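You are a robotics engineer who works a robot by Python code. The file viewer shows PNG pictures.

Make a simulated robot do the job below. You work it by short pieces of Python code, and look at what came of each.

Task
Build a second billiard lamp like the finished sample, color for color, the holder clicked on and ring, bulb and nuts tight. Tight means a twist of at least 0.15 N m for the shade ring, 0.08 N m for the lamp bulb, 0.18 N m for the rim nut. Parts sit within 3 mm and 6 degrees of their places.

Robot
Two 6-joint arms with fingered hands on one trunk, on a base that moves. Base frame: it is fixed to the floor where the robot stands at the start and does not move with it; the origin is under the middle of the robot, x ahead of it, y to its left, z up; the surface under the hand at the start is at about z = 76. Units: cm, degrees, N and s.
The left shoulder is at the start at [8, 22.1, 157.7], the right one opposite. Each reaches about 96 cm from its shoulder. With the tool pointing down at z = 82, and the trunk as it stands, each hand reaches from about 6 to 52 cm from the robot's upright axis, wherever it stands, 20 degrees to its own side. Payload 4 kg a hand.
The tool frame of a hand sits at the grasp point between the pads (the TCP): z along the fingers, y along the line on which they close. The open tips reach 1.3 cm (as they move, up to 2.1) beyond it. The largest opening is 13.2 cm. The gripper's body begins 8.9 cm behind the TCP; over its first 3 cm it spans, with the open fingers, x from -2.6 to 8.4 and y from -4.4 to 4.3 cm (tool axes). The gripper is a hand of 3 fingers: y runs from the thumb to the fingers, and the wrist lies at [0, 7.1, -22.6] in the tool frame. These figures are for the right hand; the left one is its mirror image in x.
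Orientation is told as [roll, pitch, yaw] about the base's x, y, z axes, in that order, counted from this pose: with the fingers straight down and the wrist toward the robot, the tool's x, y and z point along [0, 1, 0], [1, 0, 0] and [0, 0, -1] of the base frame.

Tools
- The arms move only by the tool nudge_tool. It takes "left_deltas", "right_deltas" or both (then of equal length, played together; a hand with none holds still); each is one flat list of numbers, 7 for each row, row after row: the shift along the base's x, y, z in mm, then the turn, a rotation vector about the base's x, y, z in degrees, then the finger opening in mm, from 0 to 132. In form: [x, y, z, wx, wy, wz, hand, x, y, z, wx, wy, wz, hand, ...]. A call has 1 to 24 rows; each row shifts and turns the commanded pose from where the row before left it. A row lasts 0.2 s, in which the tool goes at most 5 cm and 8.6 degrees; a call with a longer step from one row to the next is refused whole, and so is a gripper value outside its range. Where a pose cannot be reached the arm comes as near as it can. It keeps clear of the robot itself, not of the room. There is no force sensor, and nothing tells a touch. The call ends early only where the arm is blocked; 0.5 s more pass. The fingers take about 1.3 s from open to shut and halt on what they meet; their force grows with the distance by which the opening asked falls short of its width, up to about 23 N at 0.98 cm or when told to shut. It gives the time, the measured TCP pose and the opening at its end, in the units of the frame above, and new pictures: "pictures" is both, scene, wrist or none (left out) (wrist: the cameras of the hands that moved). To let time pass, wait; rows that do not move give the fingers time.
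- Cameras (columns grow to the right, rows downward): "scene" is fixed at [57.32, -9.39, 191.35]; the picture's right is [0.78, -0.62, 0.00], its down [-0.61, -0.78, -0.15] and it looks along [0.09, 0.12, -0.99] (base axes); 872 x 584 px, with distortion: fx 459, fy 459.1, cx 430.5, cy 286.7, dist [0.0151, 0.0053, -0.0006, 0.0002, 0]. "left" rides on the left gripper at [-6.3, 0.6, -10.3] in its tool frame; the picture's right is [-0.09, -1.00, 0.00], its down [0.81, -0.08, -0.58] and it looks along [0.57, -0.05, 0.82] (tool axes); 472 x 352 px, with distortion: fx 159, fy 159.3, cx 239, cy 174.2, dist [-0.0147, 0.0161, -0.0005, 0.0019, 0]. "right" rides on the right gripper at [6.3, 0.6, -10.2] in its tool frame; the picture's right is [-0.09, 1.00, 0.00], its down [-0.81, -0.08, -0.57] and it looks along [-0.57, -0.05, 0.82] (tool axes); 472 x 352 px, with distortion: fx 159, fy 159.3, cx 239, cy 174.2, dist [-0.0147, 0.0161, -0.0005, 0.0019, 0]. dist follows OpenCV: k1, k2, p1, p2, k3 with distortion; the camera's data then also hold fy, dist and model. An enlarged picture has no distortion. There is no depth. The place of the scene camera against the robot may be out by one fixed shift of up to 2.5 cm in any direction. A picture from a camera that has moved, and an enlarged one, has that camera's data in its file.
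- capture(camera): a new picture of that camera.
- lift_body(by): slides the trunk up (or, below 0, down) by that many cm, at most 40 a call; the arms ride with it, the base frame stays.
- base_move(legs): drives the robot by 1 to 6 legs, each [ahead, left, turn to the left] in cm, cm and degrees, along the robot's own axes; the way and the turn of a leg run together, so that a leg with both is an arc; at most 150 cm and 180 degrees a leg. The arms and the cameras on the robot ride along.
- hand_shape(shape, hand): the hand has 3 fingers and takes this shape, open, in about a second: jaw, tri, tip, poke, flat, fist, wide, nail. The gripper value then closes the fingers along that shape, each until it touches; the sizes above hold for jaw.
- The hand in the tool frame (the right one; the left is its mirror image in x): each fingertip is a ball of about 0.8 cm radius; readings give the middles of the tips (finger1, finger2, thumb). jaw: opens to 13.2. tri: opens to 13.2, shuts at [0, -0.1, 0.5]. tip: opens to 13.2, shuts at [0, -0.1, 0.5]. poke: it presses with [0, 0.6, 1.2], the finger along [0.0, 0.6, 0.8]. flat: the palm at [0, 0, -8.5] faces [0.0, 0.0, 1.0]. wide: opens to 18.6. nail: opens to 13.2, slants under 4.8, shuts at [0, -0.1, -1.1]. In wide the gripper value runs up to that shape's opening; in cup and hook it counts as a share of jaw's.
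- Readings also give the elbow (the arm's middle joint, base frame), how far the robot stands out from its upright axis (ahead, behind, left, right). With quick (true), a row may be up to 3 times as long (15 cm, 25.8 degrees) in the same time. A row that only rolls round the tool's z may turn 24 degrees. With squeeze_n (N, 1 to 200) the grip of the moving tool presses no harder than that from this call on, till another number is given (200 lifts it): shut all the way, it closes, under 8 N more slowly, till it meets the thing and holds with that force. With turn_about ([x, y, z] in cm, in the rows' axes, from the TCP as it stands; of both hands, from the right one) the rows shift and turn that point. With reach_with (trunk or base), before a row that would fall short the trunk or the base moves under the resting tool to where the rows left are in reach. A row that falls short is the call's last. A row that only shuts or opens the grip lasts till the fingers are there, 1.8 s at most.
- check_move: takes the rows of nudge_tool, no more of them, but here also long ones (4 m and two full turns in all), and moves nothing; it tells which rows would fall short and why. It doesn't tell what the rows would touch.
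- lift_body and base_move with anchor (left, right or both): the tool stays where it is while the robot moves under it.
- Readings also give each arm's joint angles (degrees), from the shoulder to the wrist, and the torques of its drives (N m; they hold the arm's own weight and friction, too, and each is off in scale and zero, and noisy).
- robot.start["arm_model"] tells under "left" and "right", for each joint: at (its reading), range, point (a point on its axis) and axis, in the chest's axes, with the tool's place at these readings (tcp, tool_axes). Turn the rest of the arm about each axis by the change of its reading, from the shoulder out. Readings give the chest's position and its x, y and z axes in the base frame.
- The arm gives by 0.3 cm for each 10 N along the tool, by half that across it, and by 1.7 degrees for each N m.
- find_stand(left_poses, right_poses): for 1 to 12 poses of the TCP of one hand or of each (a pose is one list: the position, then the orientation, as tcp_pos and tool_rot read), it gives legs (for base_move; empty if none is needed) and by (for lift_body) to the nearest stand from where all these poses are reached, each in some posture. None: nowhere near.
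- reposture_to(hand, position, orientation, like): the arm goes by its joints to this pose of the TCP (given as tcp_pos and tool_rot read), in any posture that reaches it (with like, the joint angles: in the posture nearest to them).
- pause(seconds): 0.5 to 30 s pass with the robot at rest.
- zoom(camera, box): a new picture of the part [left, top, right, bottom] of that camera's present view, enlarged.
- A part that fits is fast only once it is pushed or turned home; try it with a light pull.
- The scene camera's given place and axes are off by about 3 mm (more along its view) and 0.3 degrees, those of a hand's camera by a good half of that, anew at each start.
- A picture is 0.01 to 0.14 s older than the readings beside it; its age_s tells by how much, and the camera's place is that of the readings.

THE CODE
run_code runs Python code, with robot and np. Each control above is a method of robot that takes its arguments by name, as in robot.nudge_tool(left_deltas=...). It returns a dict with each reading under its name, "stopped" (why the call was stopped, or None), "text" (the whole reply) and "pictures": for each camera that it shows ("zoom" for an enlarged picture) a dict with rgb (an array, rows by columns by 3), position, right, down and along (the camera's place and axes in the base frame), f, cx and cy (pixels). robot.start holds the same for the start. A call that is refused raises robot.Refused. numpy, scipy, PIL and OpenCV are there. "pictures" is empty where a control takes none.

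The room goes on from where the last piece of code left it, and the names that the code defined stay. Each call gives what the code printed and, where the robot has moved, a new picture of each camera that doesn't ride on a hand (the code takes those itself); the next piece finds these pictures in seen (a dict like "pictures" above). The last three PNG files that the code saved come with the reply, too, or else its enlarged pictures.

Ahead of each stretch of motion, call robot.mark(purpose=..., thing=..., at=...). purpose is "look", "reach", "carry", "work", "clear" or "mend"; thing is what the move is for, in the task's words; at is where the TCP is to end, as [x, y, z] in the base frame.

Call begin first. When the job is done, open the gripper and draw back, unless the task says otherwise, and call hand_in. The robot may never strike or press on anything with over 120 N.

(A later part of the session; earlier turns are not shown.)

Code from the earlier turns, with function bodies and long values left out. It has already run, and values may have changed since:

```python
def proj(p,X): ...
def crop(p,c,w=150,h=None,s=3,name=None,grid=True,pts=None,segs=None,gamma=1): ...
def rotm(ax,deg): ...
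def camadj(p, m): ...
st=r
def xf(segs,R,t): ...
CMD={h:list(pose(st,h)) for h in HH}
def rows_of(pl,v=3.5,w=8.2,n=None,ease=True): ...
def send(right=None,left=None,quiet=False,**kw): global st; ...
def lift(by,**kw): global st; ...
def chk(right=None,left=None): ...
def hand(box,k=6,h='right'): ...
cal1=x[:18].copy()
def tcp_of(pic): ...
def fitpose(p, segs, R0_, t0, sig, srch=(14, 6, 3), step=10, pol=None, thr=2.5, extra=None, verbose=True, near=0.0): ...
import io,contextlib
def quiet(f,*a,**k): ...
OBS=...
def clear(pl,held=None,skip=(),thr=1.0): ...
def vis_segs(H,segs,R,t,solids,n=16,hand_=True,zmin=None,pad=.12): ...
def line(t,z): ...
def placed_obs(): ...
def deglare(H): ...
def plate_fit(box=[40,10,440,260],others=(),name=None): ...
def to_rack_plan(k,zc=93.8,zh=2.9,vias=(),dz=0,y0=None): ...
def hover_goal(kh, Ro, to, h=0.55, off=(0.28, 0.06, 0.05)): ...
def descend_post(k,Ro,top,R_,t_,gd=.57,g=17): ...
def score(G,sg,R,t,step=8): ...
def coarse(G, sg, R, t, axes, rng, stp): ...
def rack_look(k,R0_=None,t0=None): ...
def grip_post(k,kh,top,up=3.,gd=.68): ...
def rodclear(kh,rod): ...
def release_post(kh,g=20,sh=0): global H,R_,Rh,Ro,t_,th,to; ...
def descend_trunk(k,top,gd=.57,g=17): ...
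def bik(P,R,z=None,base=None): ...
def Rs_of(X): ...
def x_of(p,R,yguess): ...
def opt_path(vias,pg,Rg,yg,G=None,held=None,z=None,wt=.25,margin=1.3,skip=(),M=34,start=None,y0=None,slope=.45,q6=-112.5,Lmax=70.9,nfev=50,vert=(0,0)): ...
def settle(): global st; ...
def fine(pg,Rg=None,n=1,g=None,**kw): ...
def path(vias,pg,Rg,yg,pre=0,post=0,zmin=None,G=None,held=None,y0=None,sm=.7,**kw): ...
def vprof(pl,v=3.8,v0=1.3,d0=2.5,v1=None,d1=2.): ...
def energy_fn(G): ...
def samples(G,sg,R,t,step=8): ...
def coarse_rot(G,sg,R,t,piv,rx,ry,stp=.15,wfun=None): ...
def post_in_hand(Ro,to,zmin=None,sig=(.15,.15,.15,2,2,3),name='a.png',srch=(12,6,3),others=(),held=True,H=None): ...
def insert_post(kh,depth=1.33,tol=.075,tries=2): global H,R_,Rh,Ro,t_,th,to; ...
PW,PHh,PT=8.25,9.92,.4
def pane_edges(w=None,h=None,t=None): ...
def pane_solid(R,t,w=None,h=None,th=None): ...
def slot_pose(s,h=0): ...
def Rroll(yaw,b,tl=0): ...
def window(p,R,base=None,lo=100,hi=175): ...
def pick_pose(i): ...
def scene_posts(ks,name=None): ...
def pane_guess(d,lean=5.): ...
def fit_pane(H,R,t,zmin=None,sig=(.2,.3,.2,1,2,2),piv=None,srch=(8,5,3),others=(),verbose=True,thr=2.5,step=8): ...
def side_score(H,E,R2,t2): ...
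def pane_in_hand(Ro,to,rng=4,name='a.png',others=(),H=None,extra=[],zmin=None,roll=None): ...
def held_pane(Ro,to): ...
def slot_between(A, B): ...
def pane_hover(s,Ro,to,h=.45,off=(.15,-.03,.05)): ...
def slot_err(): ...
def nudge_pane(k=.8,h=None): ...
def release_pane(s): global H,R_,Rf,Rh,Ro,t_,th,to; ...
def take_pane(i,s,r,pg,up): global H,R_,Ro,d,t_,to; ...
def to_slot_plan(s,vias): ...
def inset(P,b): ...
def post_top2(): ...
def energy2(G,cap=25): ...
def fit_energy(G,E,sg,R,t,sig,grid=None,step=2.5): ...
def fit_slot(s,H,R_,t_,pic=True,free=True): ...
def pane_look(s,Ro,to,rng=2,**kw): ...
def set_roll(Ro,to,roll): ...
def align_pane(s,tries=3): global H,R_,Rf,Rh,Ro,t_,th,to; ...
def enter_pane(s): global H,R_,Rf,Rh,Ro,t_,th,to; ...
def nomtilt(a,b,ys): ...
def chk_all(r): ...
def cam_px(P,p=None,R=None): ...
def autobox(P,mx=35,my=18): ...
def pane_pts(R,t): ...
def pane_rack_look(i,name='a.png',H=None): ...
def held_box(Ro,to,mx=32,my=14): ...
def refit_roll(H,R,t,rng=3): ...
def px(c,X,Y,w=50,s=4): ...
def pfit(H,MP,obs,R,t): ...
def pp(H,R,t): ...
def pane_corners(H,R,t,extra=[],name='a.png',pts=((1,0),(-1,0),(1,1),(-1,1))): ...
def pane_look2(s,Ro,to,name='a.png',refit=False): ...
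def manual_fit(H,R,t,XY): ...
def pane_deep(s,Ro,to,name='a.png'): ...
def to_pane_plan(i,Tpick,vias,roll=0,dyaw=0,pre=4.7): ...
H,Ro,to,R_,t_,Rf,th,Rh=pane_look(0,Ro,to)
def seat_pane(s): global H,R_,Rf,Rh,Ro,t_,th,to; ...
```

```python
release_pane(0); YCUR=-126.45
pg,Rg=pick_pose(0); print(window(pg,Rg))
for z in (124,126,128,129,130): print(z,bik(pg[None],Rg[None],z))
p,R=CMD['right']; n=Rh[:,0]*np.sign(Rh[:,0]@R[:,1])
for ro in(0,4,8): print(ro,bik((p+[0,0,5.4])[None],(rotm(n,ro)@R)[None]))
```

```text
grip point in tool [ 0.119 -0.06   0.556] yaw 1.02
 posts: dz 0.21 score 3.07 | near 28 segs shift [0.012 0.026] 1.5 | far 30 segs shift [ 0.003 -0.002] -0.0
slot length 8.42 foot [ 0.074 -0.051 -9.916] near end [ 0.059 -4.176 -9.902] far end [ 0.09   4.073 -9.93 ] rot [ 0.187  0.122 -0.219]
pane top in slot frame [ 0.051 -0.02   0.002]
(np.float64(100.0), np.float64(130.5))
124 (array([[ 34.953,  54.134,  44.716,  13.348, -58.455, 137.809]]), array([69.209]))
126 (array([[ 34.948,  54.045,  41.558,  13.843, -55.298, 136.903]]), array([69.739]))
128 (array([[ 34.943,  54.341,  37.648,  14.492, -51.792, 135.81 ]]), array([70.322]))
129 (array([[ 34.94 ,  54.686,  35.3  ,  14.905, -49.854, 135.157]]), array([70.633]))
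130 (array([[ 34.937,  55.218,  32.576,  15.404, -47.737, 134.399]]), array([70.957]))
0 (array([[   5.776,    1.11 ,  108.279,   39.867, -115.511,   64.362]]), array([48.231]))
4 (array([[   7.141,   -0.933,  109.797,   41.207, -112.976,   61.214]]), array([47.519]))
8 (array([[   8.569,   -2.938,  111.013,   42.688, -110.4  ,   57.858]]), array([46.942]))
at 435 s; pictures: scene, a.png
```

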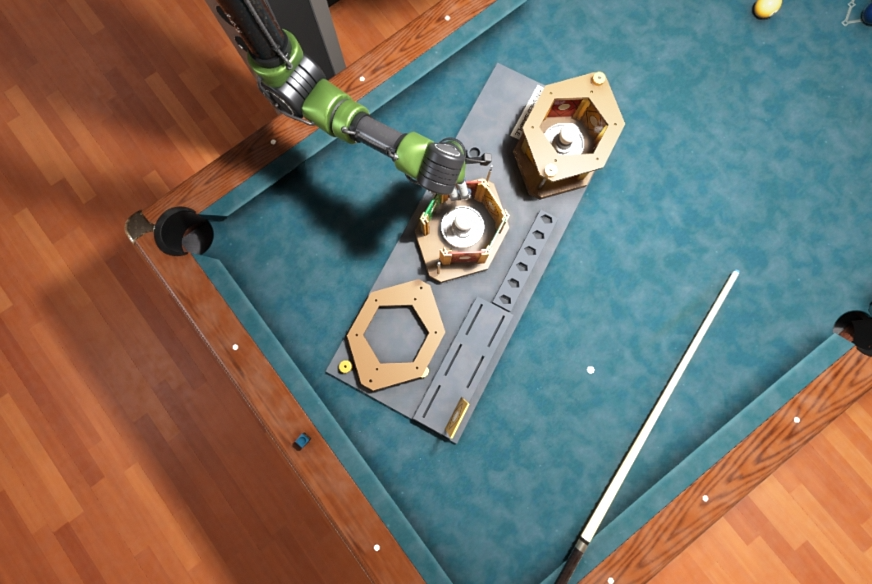

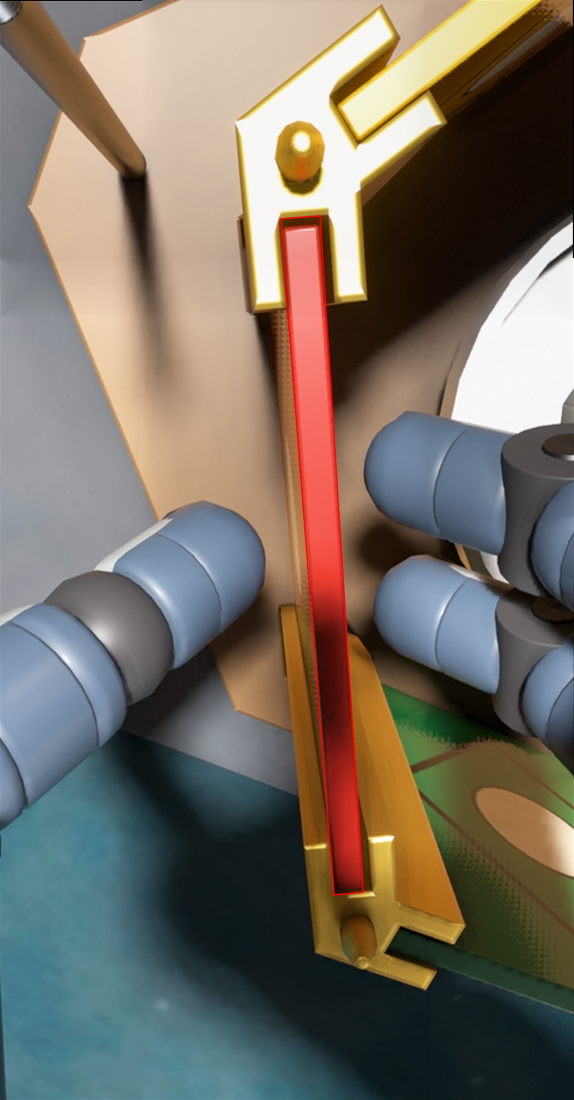

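```python
pl,r,pg,dz=to_pane_plan(0,129,[[72,-3,97,-190]],roll=5,pre=5.6)
r=rows_of(pl,v=vprof(pl,3.8,1.7,3.6,v1=2.)); print(np.round(r,1),len(r)); chk(r)
```

```text
right out of reach 0 tilt 1 qmin [   7.   -1.   35.   15. -113.   61.] qmax [ 35.  55. 110.  42. -50. 135.] jump 1.4
clear {}
right out of reach 0 tilt 5 qmin [   6.   -1.   35.   15. -112.   58.] qmax [ 35.  55. 110.  42. -50. 135.] jump 1.2
clear {'pane_0': (0.3, 0.04, 26)}
dz 15.189999999999998
19
every row is in reach
[[  0.    0.    9.3  -0.5  -0.7  -0.   16. ]
 [  0.    0.   17.5  -0.9  -1.3  -0.   16. ]
 [ -1.7  -1.9  27.3  -1.4  -1.9  -0.6  16. ]
 [-23.3 -26.9   7.4   0.7  -0.1  -8.   16. ]
 [-23.6 -27.3   5.3   0.6  -0.   -8.1  16. ]
 [-23.5 -27.2   5.3   0.5  -0.1  -8.1  16. ]
 [-23.5 -27.1   5.2   0.5  -0.2  -8.1  17.4]
 [-23.4 -27.    5.2   0.4  -0.2  -8.1  20.7]
 [-23.3 -26.9   5.2   0.4  -0.3  -8.1  24.1]
 [-23.2 -26.8   5.2   0.3  -0.3  -8.1  27.4]
 [-23.1 -26.7   5.2   0.2  -0.4  -8.1  30.7]
 [-23.1 -26.6   5.2   0.2  -0.4  -8.1  34. ]
 [-23.  -26.6   5.1   0.1  -0.4  -8.1  37.3]
 [-22.9 -26.5   5.1   0.1  -0.4  -8.1  40.5]
 [-22.9 -26.4   5.1  -0.   -0.4  -8.1  43. ]
 [-22.8 -26.4   5.1  -0.1  -0.4  -8.1  43. ]
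 [-22.7 -26.3   5.1  -0.2  -0.3  -8.1  43. ]
 [-12.4 -14.3   2.8  -0.1  -0.1  -4.4  43. ]
 [ -5.1  -5.9   1.2  -0.1  -0.   -1.8  43. ]] 19
every row is in reach
at 435 s; pictures: scene
```

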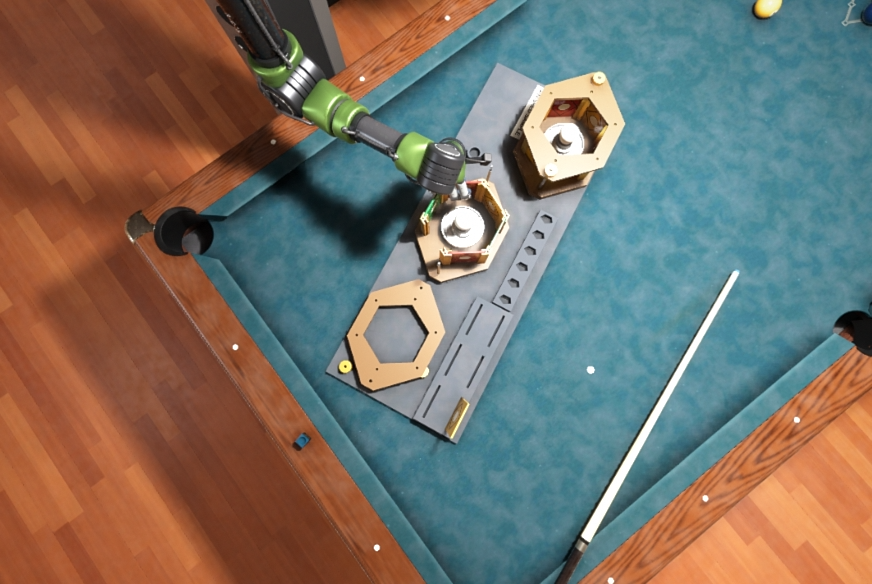

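```python
take_pane(0,2,r,pg,14.5)
```

```text
t 439.7 right [ 52.78 -23.53 100.15] [15.0, -0.3, 113.5] w 4.24 | dev [0.133 0.346 0.32 ] [ 0.276  0.119 -0.047] | trunk 144.08 q [ 35.   53.9  37.5  14.3 -51.2 135.8] tq [-1.72 24.16  8.63  0.37  0.39  0.07]
 fit [-0.002 -0.001 -0.     0.     0.061  0.01 ] sd [0.011 0.016 0.003 0.    0.243 0.135] n 61 med 0.10 inl 1.00
foot [ 52.601 -24.1    76.84 ] top [ 53.03  -25.085  86.702] tcp [ 52.664 -23.478 100.218] lean [-0.001 -6.215  0.019]
to go: U -0.30 V -0.25 z -15.46
t 442.1 right [ 52.78 -23.52  84.74] [15.0, -0.4, 113.5] w 4.24 | dev [0.133 0.356 0.318] [ 0.367  0.159 -0.047] | trunk 129.06 q [ 34.9  54.2  36.5  14.4 -50.7 135.7] tq [-1.49 25.09  7.72  0.49  0.55  0.02]
 fit [-0.002 -0.009 -0.    -0.     0.047 -0.004] sd [0.006 0.015 0.003 0.    0.112 0.107] n 74 med 0.50 inl 0.82
foot [ 52.712 -24.17   76.838] top [ 53.148 -25.169  86.698] tcp [ 52.867 -23.51   84.831] lean [ 0.01  -6.302 -0.175]
to go: U -0.40 V -0.24 z -0.07
t 447.8 right [ 52.88 -23.67  99.11] [15.0, -0.4, 113.5] w 0.25 | dev [0.233 0.206 0.188] [ 0.367  0.159 -0.047] | trunk 143.23 q [ 34.9  54.   37.5  14.2 -51.3 135.9] tq [-1.24 25.04  8.75  0.37  0.43  0.05]
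0.25 [[1.2, 0.72, 0.46], [-1.19, 0.63, 0.57], [-0.03, -0.98, 0.28]]
 fit [-0.    -0.002 -0.003 -0.055  0.006  0.006] sd [0.002 0.006 0.012 0.204 0.026 0.038] n 134 med 0.18 inl 0.99
grip point in tool [ 0.184 -0.09   0.604] foot [-1.808 -0.823  7.713] lean 5.66 yaw -0.57 roll -15.66 score 2.76
at 448 s; pictures: scene, b.png, a.png
```

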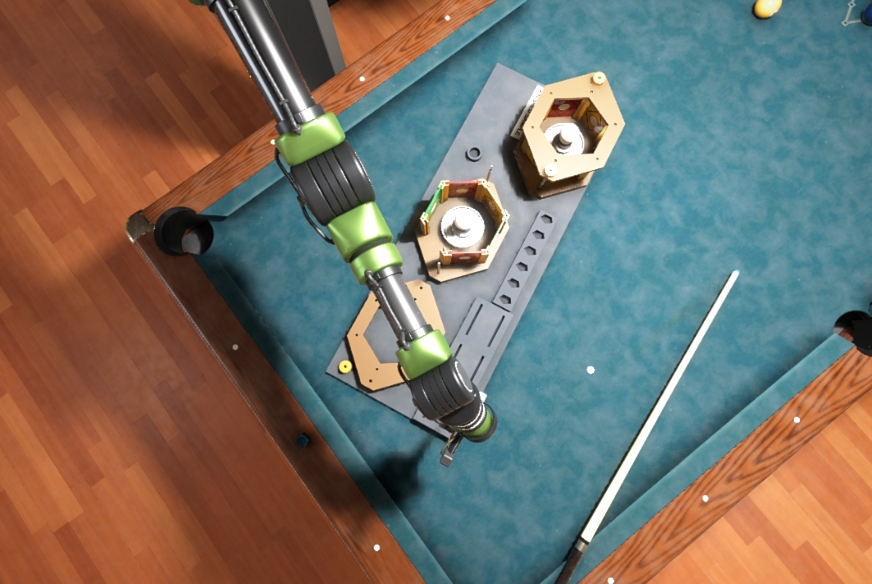

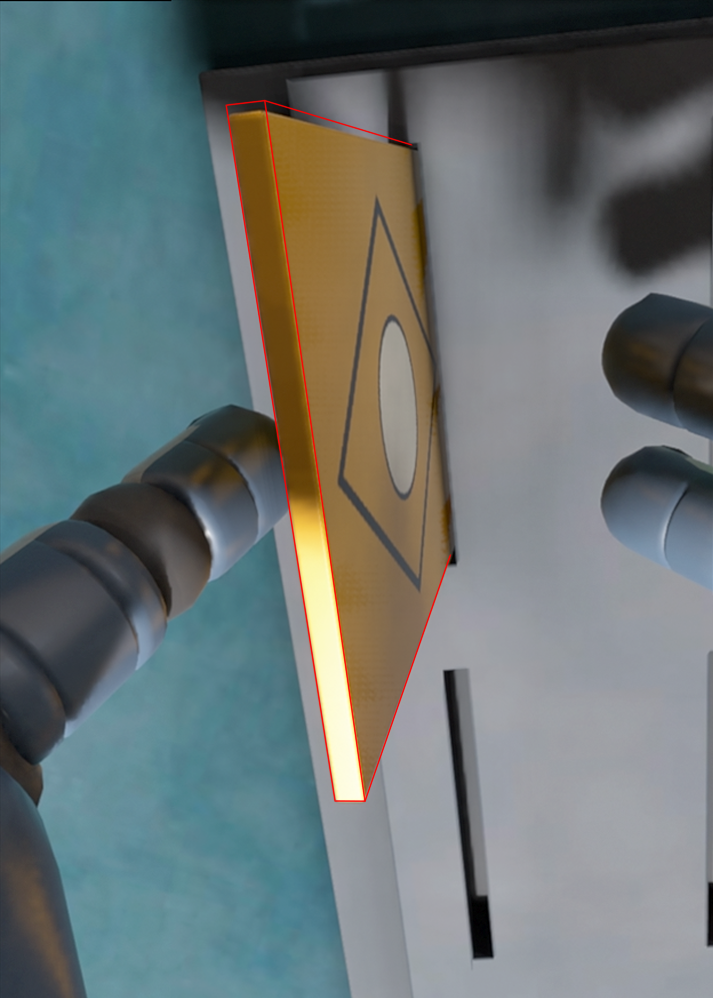

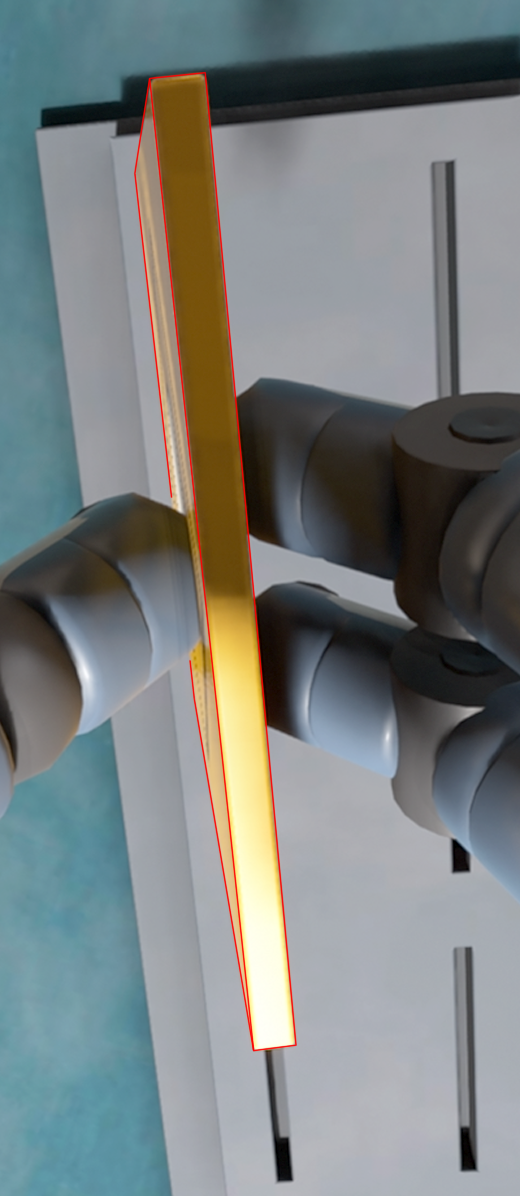

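```python
OFFS=np.array([.02,-.27,-.25])
pl,r=to_slot_plan(2,[[66,-4,101,-210]]); print(np.round(r,1))
```

```text
[74.136 10.462 97.042] (array([[ 19.752,  -1.988, 122.2  ,  31.137, -97.087, 105.967]]), array([41.401]))
right out of reach 0 tilt 0 qmin [ 20.  -1.  35.  15. -99. 107.] qmax [ 35.  55. 123.  31. -50. 135.] jump 1.2
clear {'rodB': (1.0, 0.81, 'held'), 'post3': (0.73, 0.99, 'held')}
right out of reach 0 tilt 0 qmin [ 20.  -2.  35.  15. -99. 106.] qmax [ 35.  55. 123.  31. -50. 135.] jump 1.0
clear {'rodB': (0.99, 0.81, 'held'), 'post2': (0.39, 0.99, 'held'), 'post3': (0.08, 0.99, 'held'), 'pane_3': (0.94, 0.99, 'held'), 'pane_1': (1.34, 0.99, 'held')}
19
every row is in reach
[[ 7.9 11.5  0.7  0.2  0.1  2.   0. ]
 [14.3 21.   1.3  0.3  0.2  3.7  0. ]
 [14.3 21.   1.3  0.3  0.2  3.7  0. ]
 [14.3 21.   1.3  0.3  0.2  3.7  0. ]
 [14.3 21.   1.3  0.3  0.2  3.7  0. ]
 [14.3 21.   1.3  0.2  0.3  3.7  0. ]
 [14.3 21.   1.3  0.2  0.3  3.7  0. ]
 [14.3 21.   1.3  0.2  0.3  3.7  0. ]
 [14.3 21.   1.3  0.2  0.3  3.7  0. ]
 [14.3 21.   1.2  0.2  0.3  3.7  0. ]
 [14.2 21.1  0.9  0.1  0.3  3.7  0. ]
 [14.  21.2  0.3  0.1  0.3  3.7  0. ]
 [13.4 21.6 -0.7  0.1  0.3  3.7  0. ]
 [12.1 22.2 -2.3  0.   0.3  3.7  0. ]
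 [10.3 22.8 -4.5 -0.   0.4  3.8  0. ]
 [ 8.7 20.7 -6.7 -0.   0.4  3.4  0. ]
 [ 4.2 10.1 -6.8  0.1  0.2  1.7  0. ]
 [ 1.2  2.9 -7.   0.   0.   0.5  0. ]
 [ 0.2  0.5 -3.9  0.   0.   0.1  0. ]]
at 448 s; pictures: scene
```

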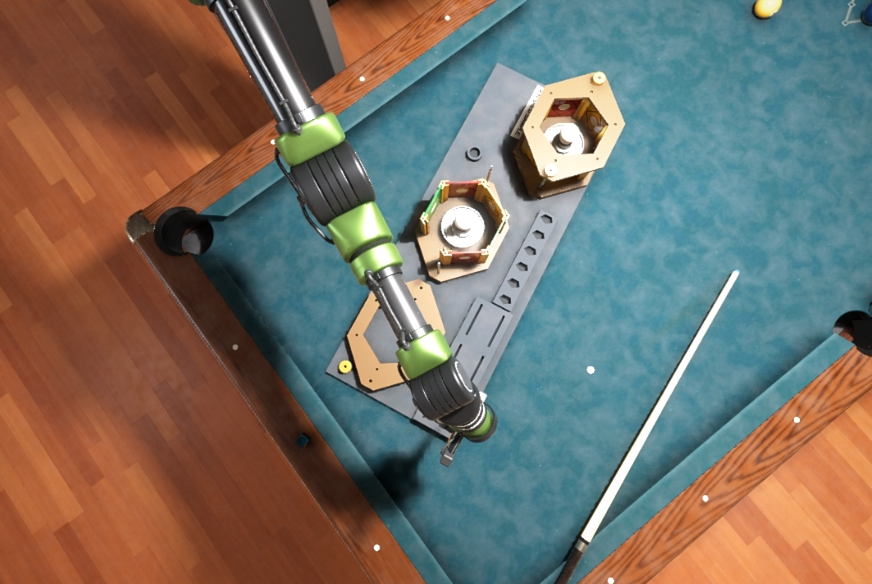

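```python
r[-3:,2]+=.7
send(r); settle()
H,Ro,to,R_,t_,Rf,th,Rh=pane_look(2,Ro,to,rng=3); print(slot_err())
```

```text
t 452.9 right [74.17 10.75 97.58] [15.8, -5.7, 172.6] w 0.26 | dev [0.034 0.288 0.328] [-0.144  0.059 -0.217] | trunk 143.17 q [ 19.9  -2.  123.1  31.1 -97.6 106.5] tq [-1.81  9.1   7.75  0.62  0.26  0.07]
 fit [ 0. -0. -0. -0.  0.  0.] sd [0.002 0.002 0.007 0.    0.026 0.038] n 139 med 0.31 inl 0.94
grip point in tool [ 0.187 -0.107  0.622] foot [-1.805 -0.864  7.731] lean 5.85 yaw -0.15 roll -15.65 score 2.65
 posts: dz 0.16 score 3.73 | far 16 segs shift [-0.003 -0.009] -0.5 | near 19 segs shift [0.    0.001] 0.1
slot length 8.53 foot [-0.117 -0.084  0.715] near end [-0.074  4.04   0.714] far end [-0.16  -4.209  0.717] rot [-0.023  0.107 -0.592]
(array([-0.117, -0.084,  0.715]), array([-0.074, -0.16 ]), array([-0.023,  0.107, -0.592]))
at 453 s; pictures: scene, a.png
```

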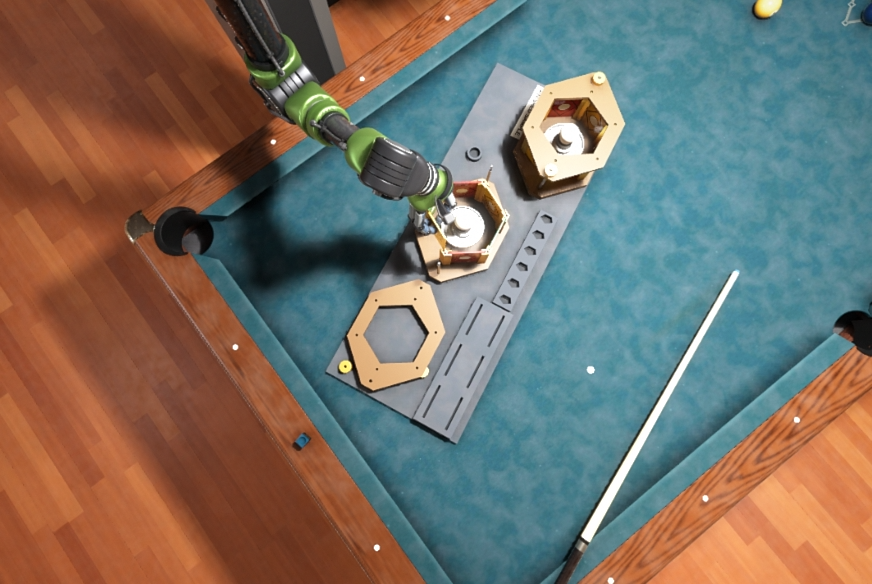

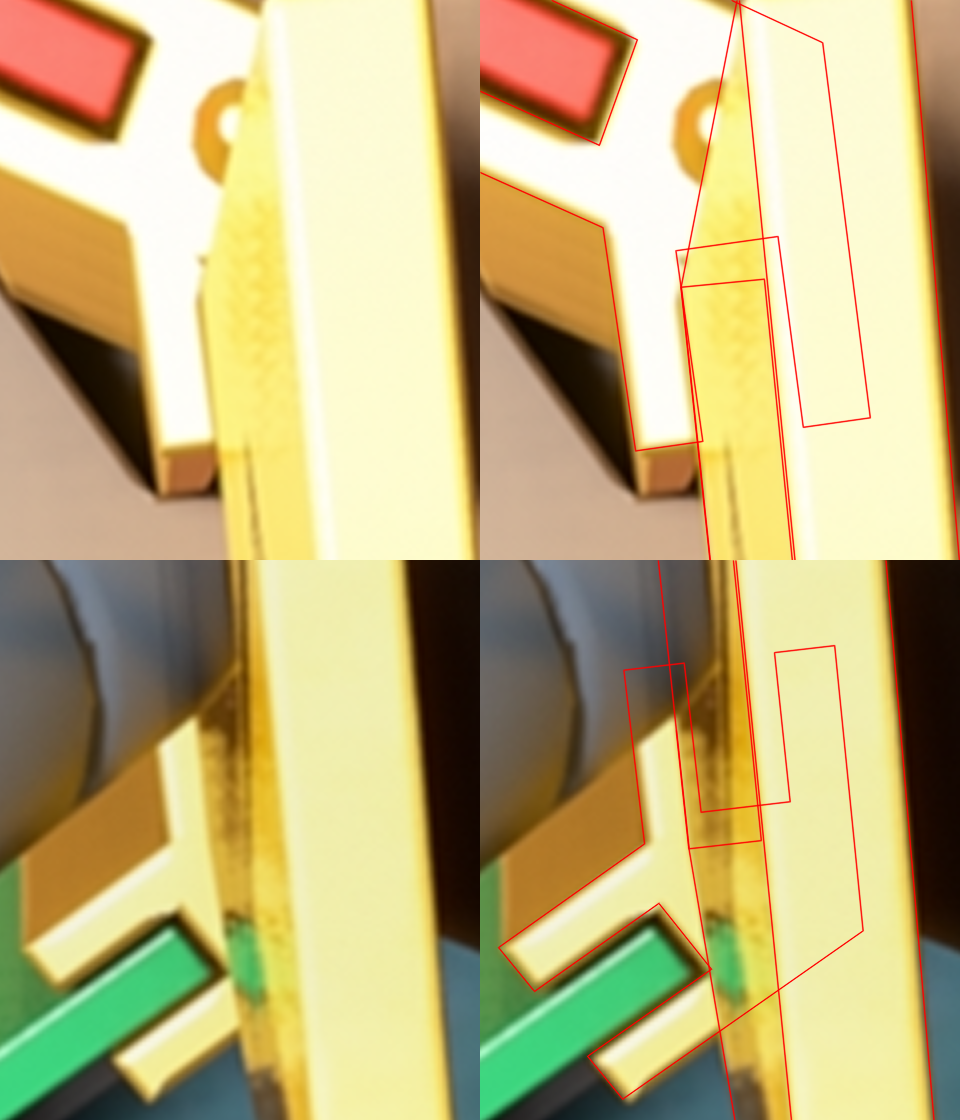

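```python
nudge_pane(.9,h=.35)
H,Ro,to,R_,t_,Rf,th,Rh=pane_look(2,Ro,to); print(slot_err())
```

```text
fit [ 0. -0. -0. -0.  0.  0.] sd [0.002 0.002 0.007 0.    0.026 0.039] n 140 med 0.37 inl 0.91
grip point in tool [ 0.187 -0.108  0.625] foot [-1.805 -0.867  7.734] lean 5.86 yaw -0.13 roll -15.65 score 2.65
 posts: dz 0.20 score 3.70 | far 18 segs shift [ 0.    -0.009] -0.6 | near 19 segs shift [-0.001  0.003] 0.2
slot length 8.53 foot [-0.07   0.007  0.347] near end [-0.064  4.132  0.343] far end [-0.077 -4.118  0.352] rot [-0.066  0.098 -0.096]
(array([-0.07 ,  0.007,  0.347]), array([-0.064, -0.077]), array([-0.066,  0.098, -0.096]))
at 455 s; pictures: scene, a.png
```

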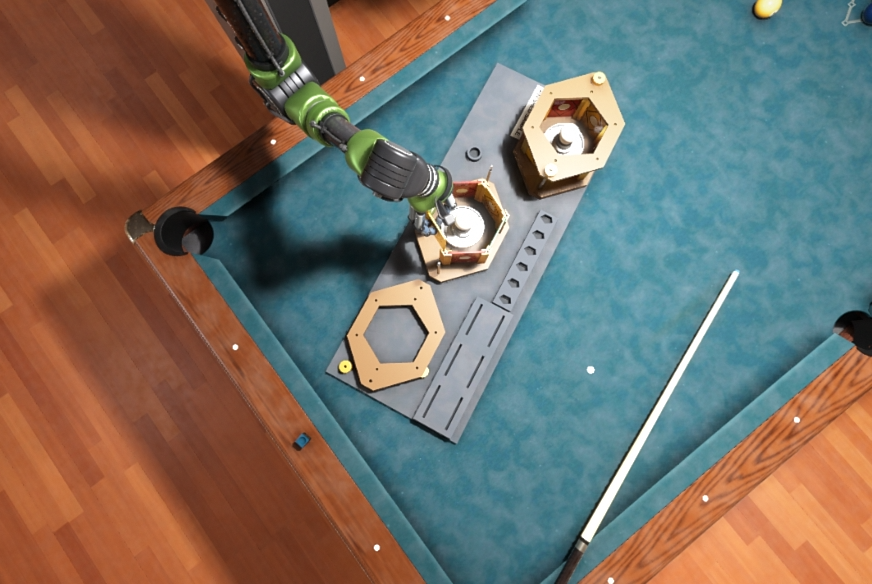

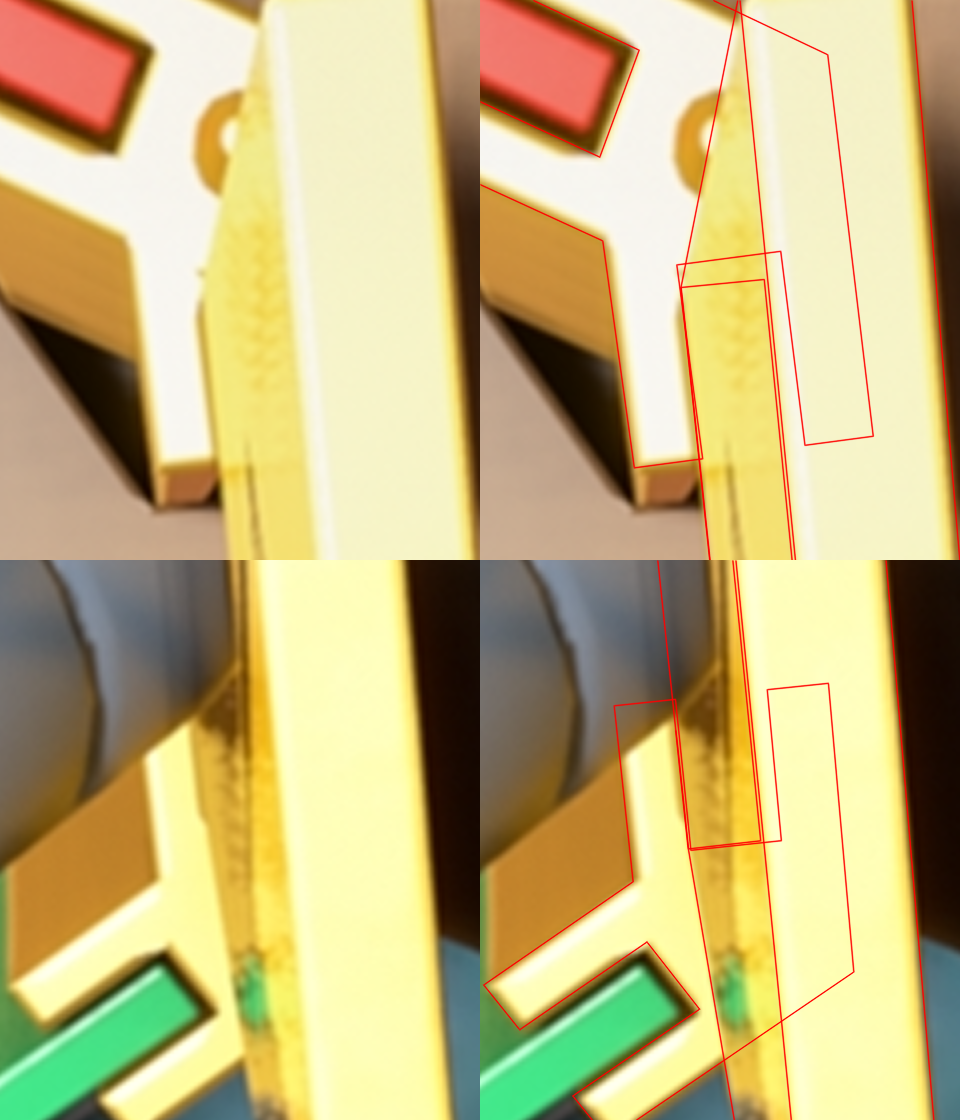

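```python
fine(CMD['right'][0]+Rh@[.07,0,0],n=1)
H,Ro,to,R_,t_,Rf,th,Rh=pane_look(2,Ro,to); print(slot_err())
```

```text
fit [ 0.     0.     0.    -0.     0.001 -0.002] sd [0.002 0.003 0.007 0.    0.026 0.041] n 135 med 0.34 inl 0.88
grip point in tool [ 0.218 -0.112  0.601] foot [-1.774 -0.865  7.709] lean 5.81 yaw 0.94 roll -15.65 score 2.70
 posts: dz 0.07 score 3.72 | far 17 segs shift [-0.002 -0.007] -0.5 | near 22 segs shift [-0.001  0.005] 0.4
slot length 8.53 foot [ 0.004 -0.01   0.328] near end [0.084 4.114 0.329] far end [-0.077 -4.134  0.327] rot [ 0.014  0.074 -1.113]
(array([ 0.004, -0.01 ,  0.328]), array([ 0.084, -0.077]), array([ 0.014,  0.074, -1.113]))
at 455 s; pictures: scene, a.png
```

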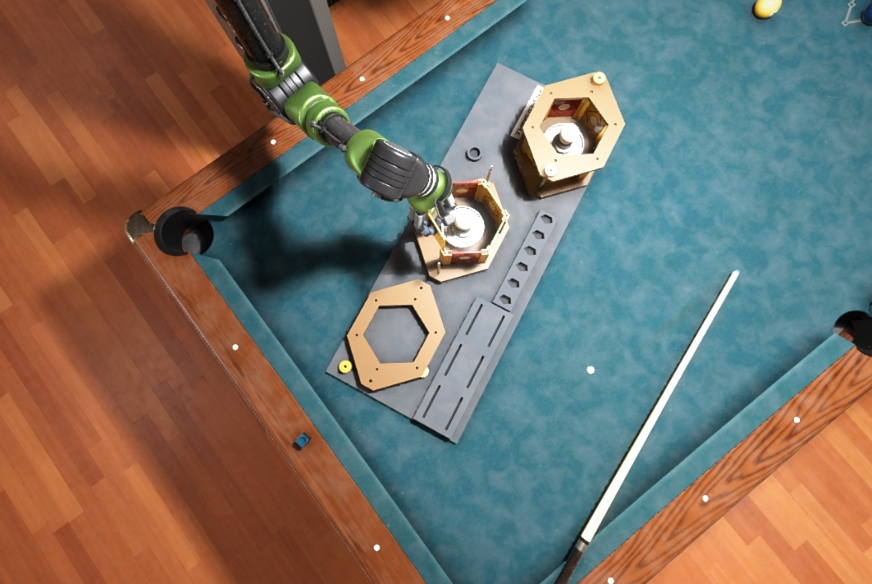

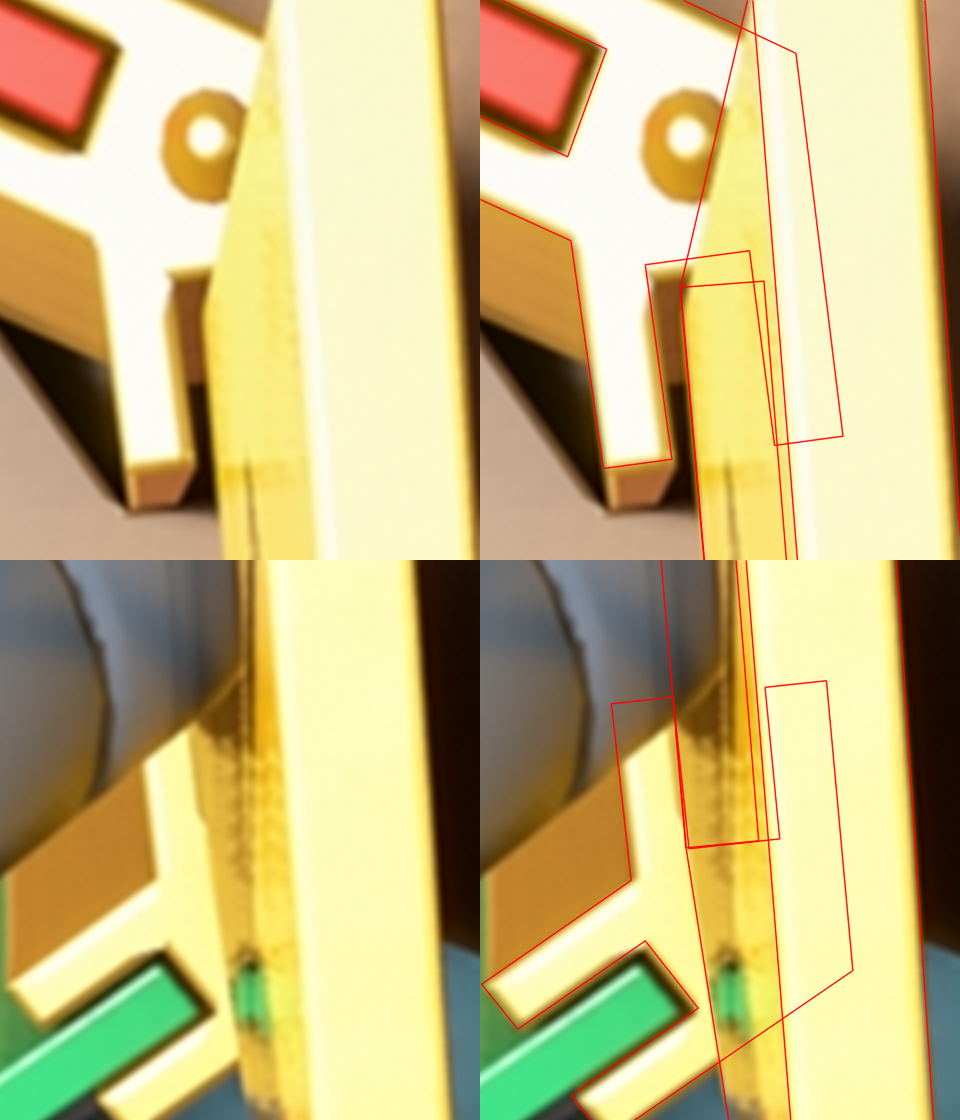

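```python
nudge_pane(.9)
H,Ro,to,R_,t_,Rf,th,Rh=pane_look(2,Ro,to); print(slot_err())
```

```text
fit [ 0.    -0.    -0.    -0.    -0.    -0.001] sd [0.002 0.003 0.007 0.    0.026 0.042] n 121 med 0.30 inl 0.98
grip point in tool [ 0.258 -0.123  0.571] foot [-1.737 -0.838  7.682] lean 5.51 yaw 2.08 roll -15.67 score 2.61
 posts: dz 0.01 score 3.68 | far 18 segs shift [ 0.    -0.009] -0.7 | near 22 segs shift [0.    0.002] 0.2
slot length 8.53 foot [ 0.096 -0.017  0.405] near end [0.191 4.107 0.401] far end [ 0.    -4.14   0.409] rot [-0.057 -0.222 -1.324]
(array([ 0.096, -0.017,  0.405]), array([0.191, 0.   ]), array([-0.057, -0.222, -1.324]))
at 456 s; pictures: scene, a.png
```

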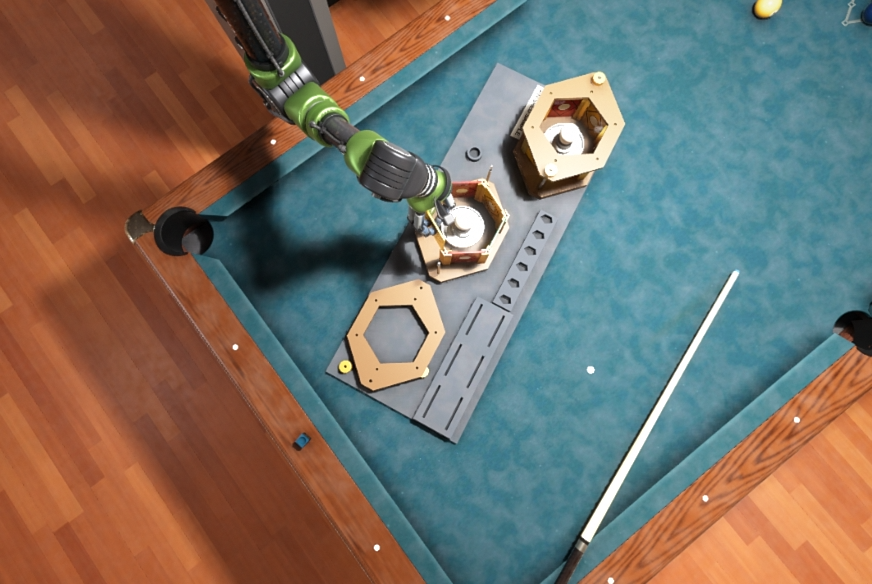

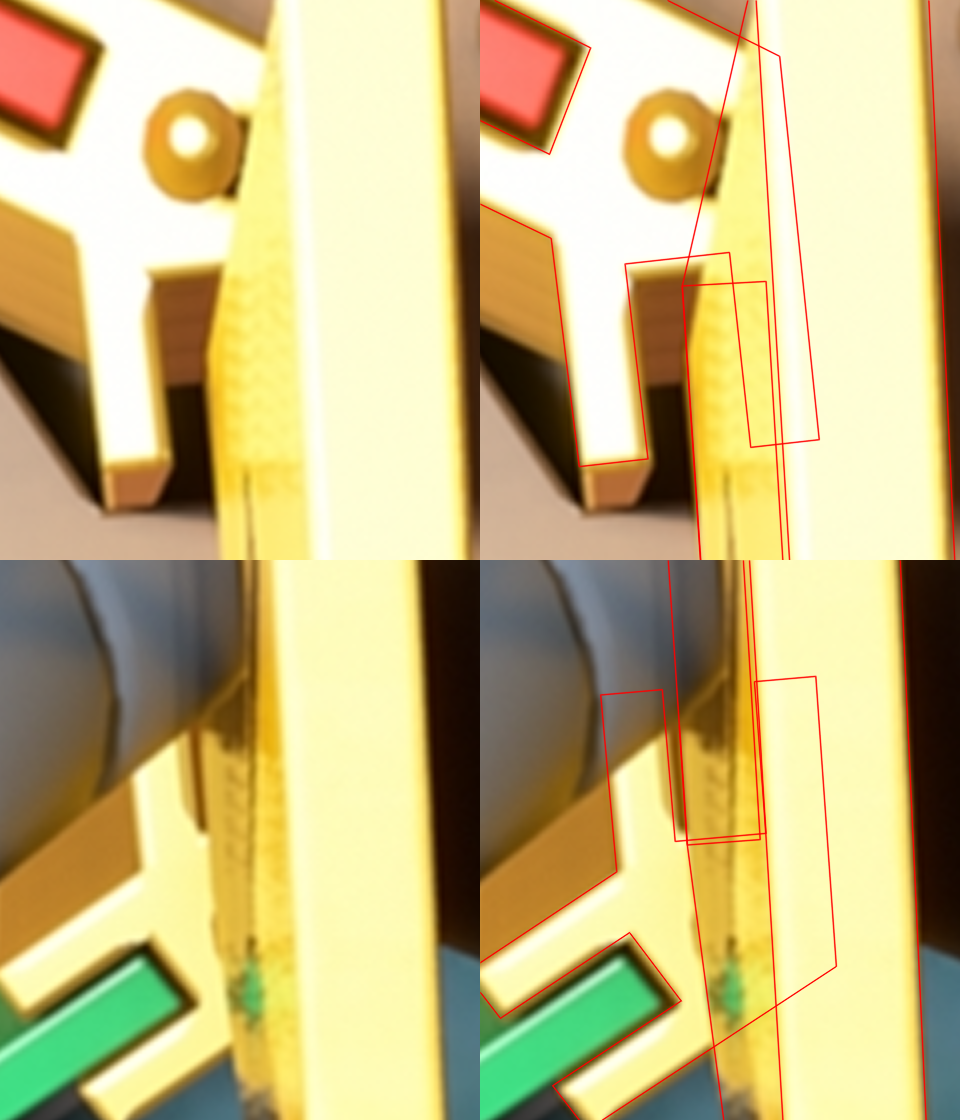

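```python
print(st['right_fingertips'],st['right_width'])
def pane_look3(s,Ro,to,drs=np.arange(-3,3.01,.25),inside=False,H=None):
    H=H or hand([205,55,290,240],k=6); p_,Rt=tcp_of(camadj(H,-cal1[12:18])); R,t=Rt@Ro,p_+Rt@to; E=energy_fn(H)
    H,Ro,to,R,t=quiet(pane_in_hand,Ro,to,H=H,name=None,rng=2,roll=1e-4)
    tp=np.array([0,0,PHh]); from scipy.ndimage import map_coordinates as mc; g=H['rgb'].astype(float); out=[]
    yn=min((-1,1),key=lambda y:np.linalg.norm(t+R@[0,y*PW/2,0]-H['position'])); xs=np.sign((H['position']-t)@R[:,0])
    for a in drs:
        R2=R@rotm((1,0,0),a); t2=t+R@tp-R2@tp
        u=proj(H,np.array([t2+R2@[xs*.2,yn*PW/2,z] for z in np.linspace(.3,5,25)]))
        c=lambda du:np.array([mc(g[:,:,k],[u[:,1],u[:,0]+du],order=1) for k in range(3)])
        out.append((np.abs(c(1)-c(-1)).sum(0).mean(),a,R2,t2))
    b=max(out,key=lambda o:o[0]); print([(round(o[1],2),int(o[0])) for o in out])
    R,t,sg=fit_pane(H,*b[2:],sig=(.1,.2,.2,1,1,1),srch=(3,2),thr=1.2,step=3,others=[OBS['post%d'%k] for k in(s,(s+1)%6)] if inside else ())
    Ro,to=pp(H,R,t); Rf,th,Rh=fit_slot(s,H,R,t); return H,Ro,to,R,t,Rf,th,Rh
H,Ro,to,R_,t_,Rf,th,Rh=pane_look3(2,Ro,to); print(slot_err())
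hh,ww=H['rgb'].shape[:2]; crop(H,np.array([ww,hh])/2,ww//2,hh//2,s=1,name='b.png',grid=False,segs=xf(vis_segs(H,pane_edges(),R_,t_,[pane_solid(R_,t_)]),R_,t_))
```

```text
[[1.2, 0.83, 0.46], [-1.23, 0.6, 0.35], [-0.03, -0.98, 0.28]] 0.21
grip point in tool [ 0.257 -0.123  0.571] foot [-1.738 -0.837  7.681] lean 5.52 yaw 2.08 roll -15.67 score 2.58
[(np.float64(-3.0), 72), (np.float64(-2.75), 93), (np.float64(-2.5), 130), (np.float64(-2.25), 171), (np.float64(-2.0), 198), (np.float64(-1.75), 191), (np.float64(-1.5), 139), (np.float64(-1.25), 75), (np.float64(-1.0), 34), (np.float64(-0.75), 20), (np.float64(-0.5), 18), (np.float64(-0.25), 25), (np.float64(0.0), 29), (np.float64(0.25), 26), (np.float64(0.5), 17), (np.float64(0.75), 11), (np.float64(1.0), 12), (np.float64(1.25), 14), (np.float64(1.5), 20), (np.float64(1.75), 34), (np.float64(2.0), 39), (np.float64(2.25), 40), (np.float64(2.5), 52), (np.float64(2.75), 91), (np.float64(3.0), 123)]
 fit [ 0.     0.002 -0.008  0.009  0.006 -0.004] sd [0.003 0.012 0.062 0.203 0.03  0.038] n 140 med 0.23 inl 0.95
grip point in tool [ 0.148 -0.138  0.864] foot [-2.099 -0.871  7.897] lean 5.66 yaw 1.99 roll -17.72
 posts: dz 0.01 score 3.66 | far 18 segs shift [-0.003 -0.015] -1.0 | near 22 segs shift [0.    0.001] 0.1
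slot length 8.54 foot [ 0.096 -0.301  0.091] near end [ 0.2    3.819 -0.06 ] far end [-0.009 -4.421  0.242] rot [-2.101 -0.124 -1.457]
(array([ 0.096, -0.301,  0.091]), array([ 0.2  , -0.009]), array([-2.101, -0.124, -1.457]))
at 456 s; pictures: a.png, b.png
```

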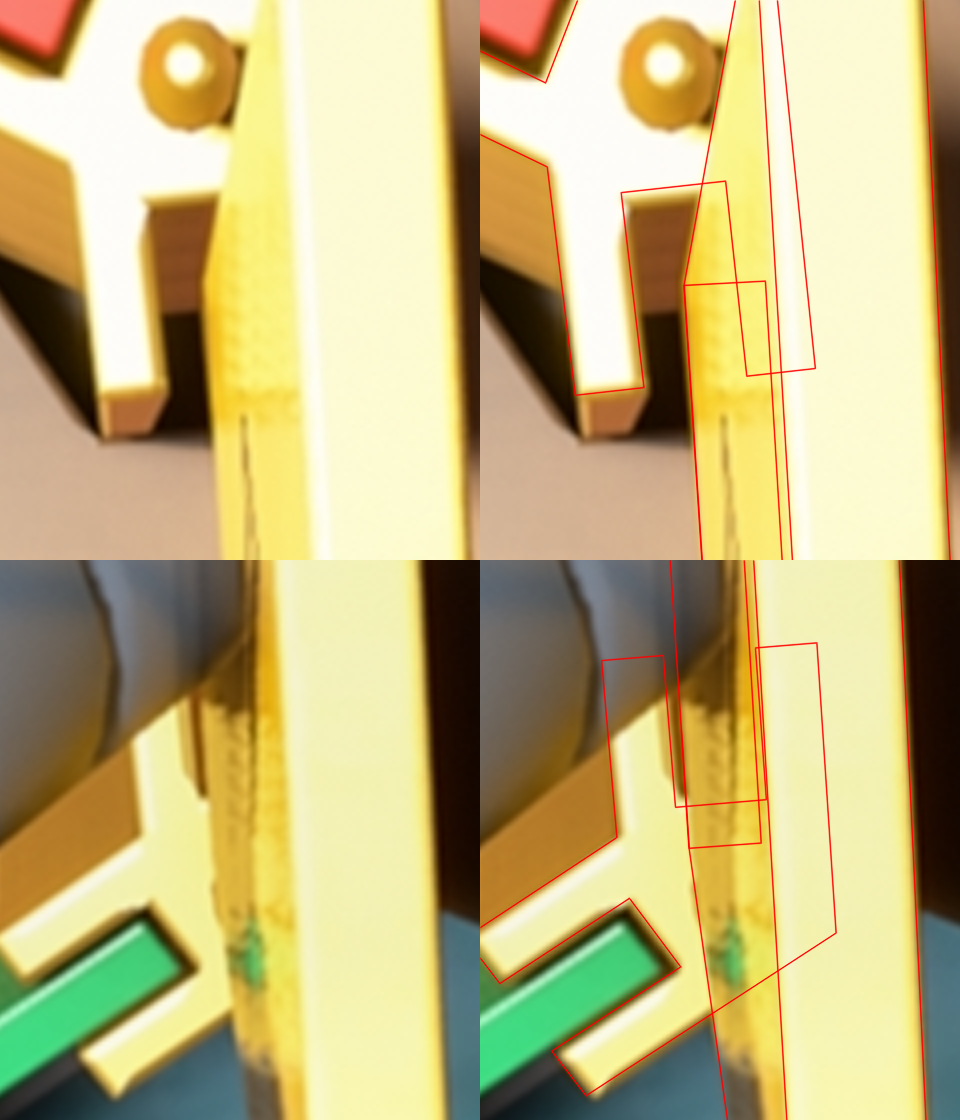

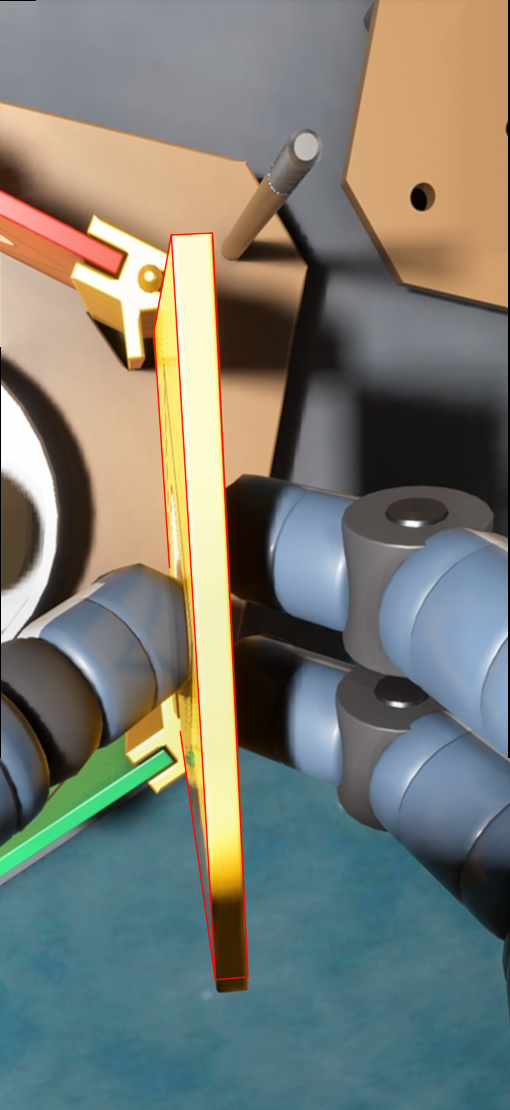

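```python
def refit_top(H,R,t):
    top=[e for e in pane_edges() if e[0][2]>1 and e[1][2]>1]; tp=np.array([0,0,PHh])
    R,tt=fitpose(H,[(a-tp,b-tp) for a,b in top],R,t+R@tp,[.2,.3,.3,1e-4,1e-4,1.5],srch=(20,10,5,3),step=4,verbose=False); return R,tt-R@tp
def pane_look3(s,Ro,to,drs=np.arange(-2,2.01,.2),inside=False,H=None):
    H=H or hand([205,55,290,240],k=6); oth=[OBS['post%d'%k] for k in(s,(s+1)%6)] if inside else ()
    with contextlib.redirect_stdout(io.StringIO()): H,Ro,to,R,t=pane_in_hand(Ro,to,H=H,name=None,rng=2,roll=1e-4,others=oth)
    tp=np.array([0,0,PHh]); from scipy.ndimage import map_coordinates as mc; g=H['rgb'].astype(float); out=[]
    yn=min((-1,1),key=lambda y:np.linalg.norm(t+R@[0,y*PW/2,0]-H['position'])); xs=np.sign((H['position']-t)@R[:,0])
    for a in drs:
        R2=R@rotm((1,0,0),a); t2=t+R@tp-R2@tp
        u=proj(H,np.array([t2+R2@[xs*.2,yn*PW/2,z] for z in np.linspace(.8 if inside else .3,5,25)]))
        c=lambda du:np.array([mc(g[:,:,k],[u[:,1],u[:,0]+du],order=1) for k in range(3)])
        out.append((np.abs(c(1)-c(-1)).sum(0).mean(),a,R2,t2))
    b=max(out,key=lambda o:o[0]); print('droll %.1f score %d'%(b[1],b[0])); R,t=refit_top(H,*b[2:])
    R,t,sg=fit_pane(H,R,t,sig=(.1,.2,.2,1,1,1),srch=(3,2),thr=1.2,step=3,others=oth)
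    Ro,to=pp(H,R,t); Rf,th,Rh=fit_slot(s,H,R,t)
    hh,ww=H['rgb'].shape[:2]; crop(H,np.array([ww,hh])/2,ww//2,hh//2,s=1,name='b.png',grid=False,segs=xf(sg,R,t))
    return H,Ro,to,R,t,Rf,th,Rh
import io,contextlib
H,Ro,to,R_,t_,Rf,th,Rh=pane_look3(2,Ro,to,H=H); print(slot_err())
```

```text
droll -0.0 score 191
 fit [ 0.     0.     0.     0.005  0.001 -0.001] sd [0.002 0.006 0.011 0.218 0.024 0.036] n 151 med 0.29 inl 0.95
grip point in tool [ 0.18  -0.126  0.644] foot [-2.063 -0.851  7.679] lean 5.60 yaw 1.92 roll -17.69
 posts: dz 0.01 score 3.66 | far 18 segs shift [-0.003 -0.015] -1.0 | near 22 segs shift [0.    0.001] 0.1
slot length 8.54 foot [ 0.094 -0.325  0.311] near end [0.193 3.794 0.162] far end [-0.006 -4.445  0.46 ] rot [-2.07  -0.179 -1.392]
(array([ 0.094, -0.325,  0.311]), array([ 0.193, -0.006]), array([-2.07 , -0.179, -1.392]))
at 456 s; pictures: a.png, b.png
```

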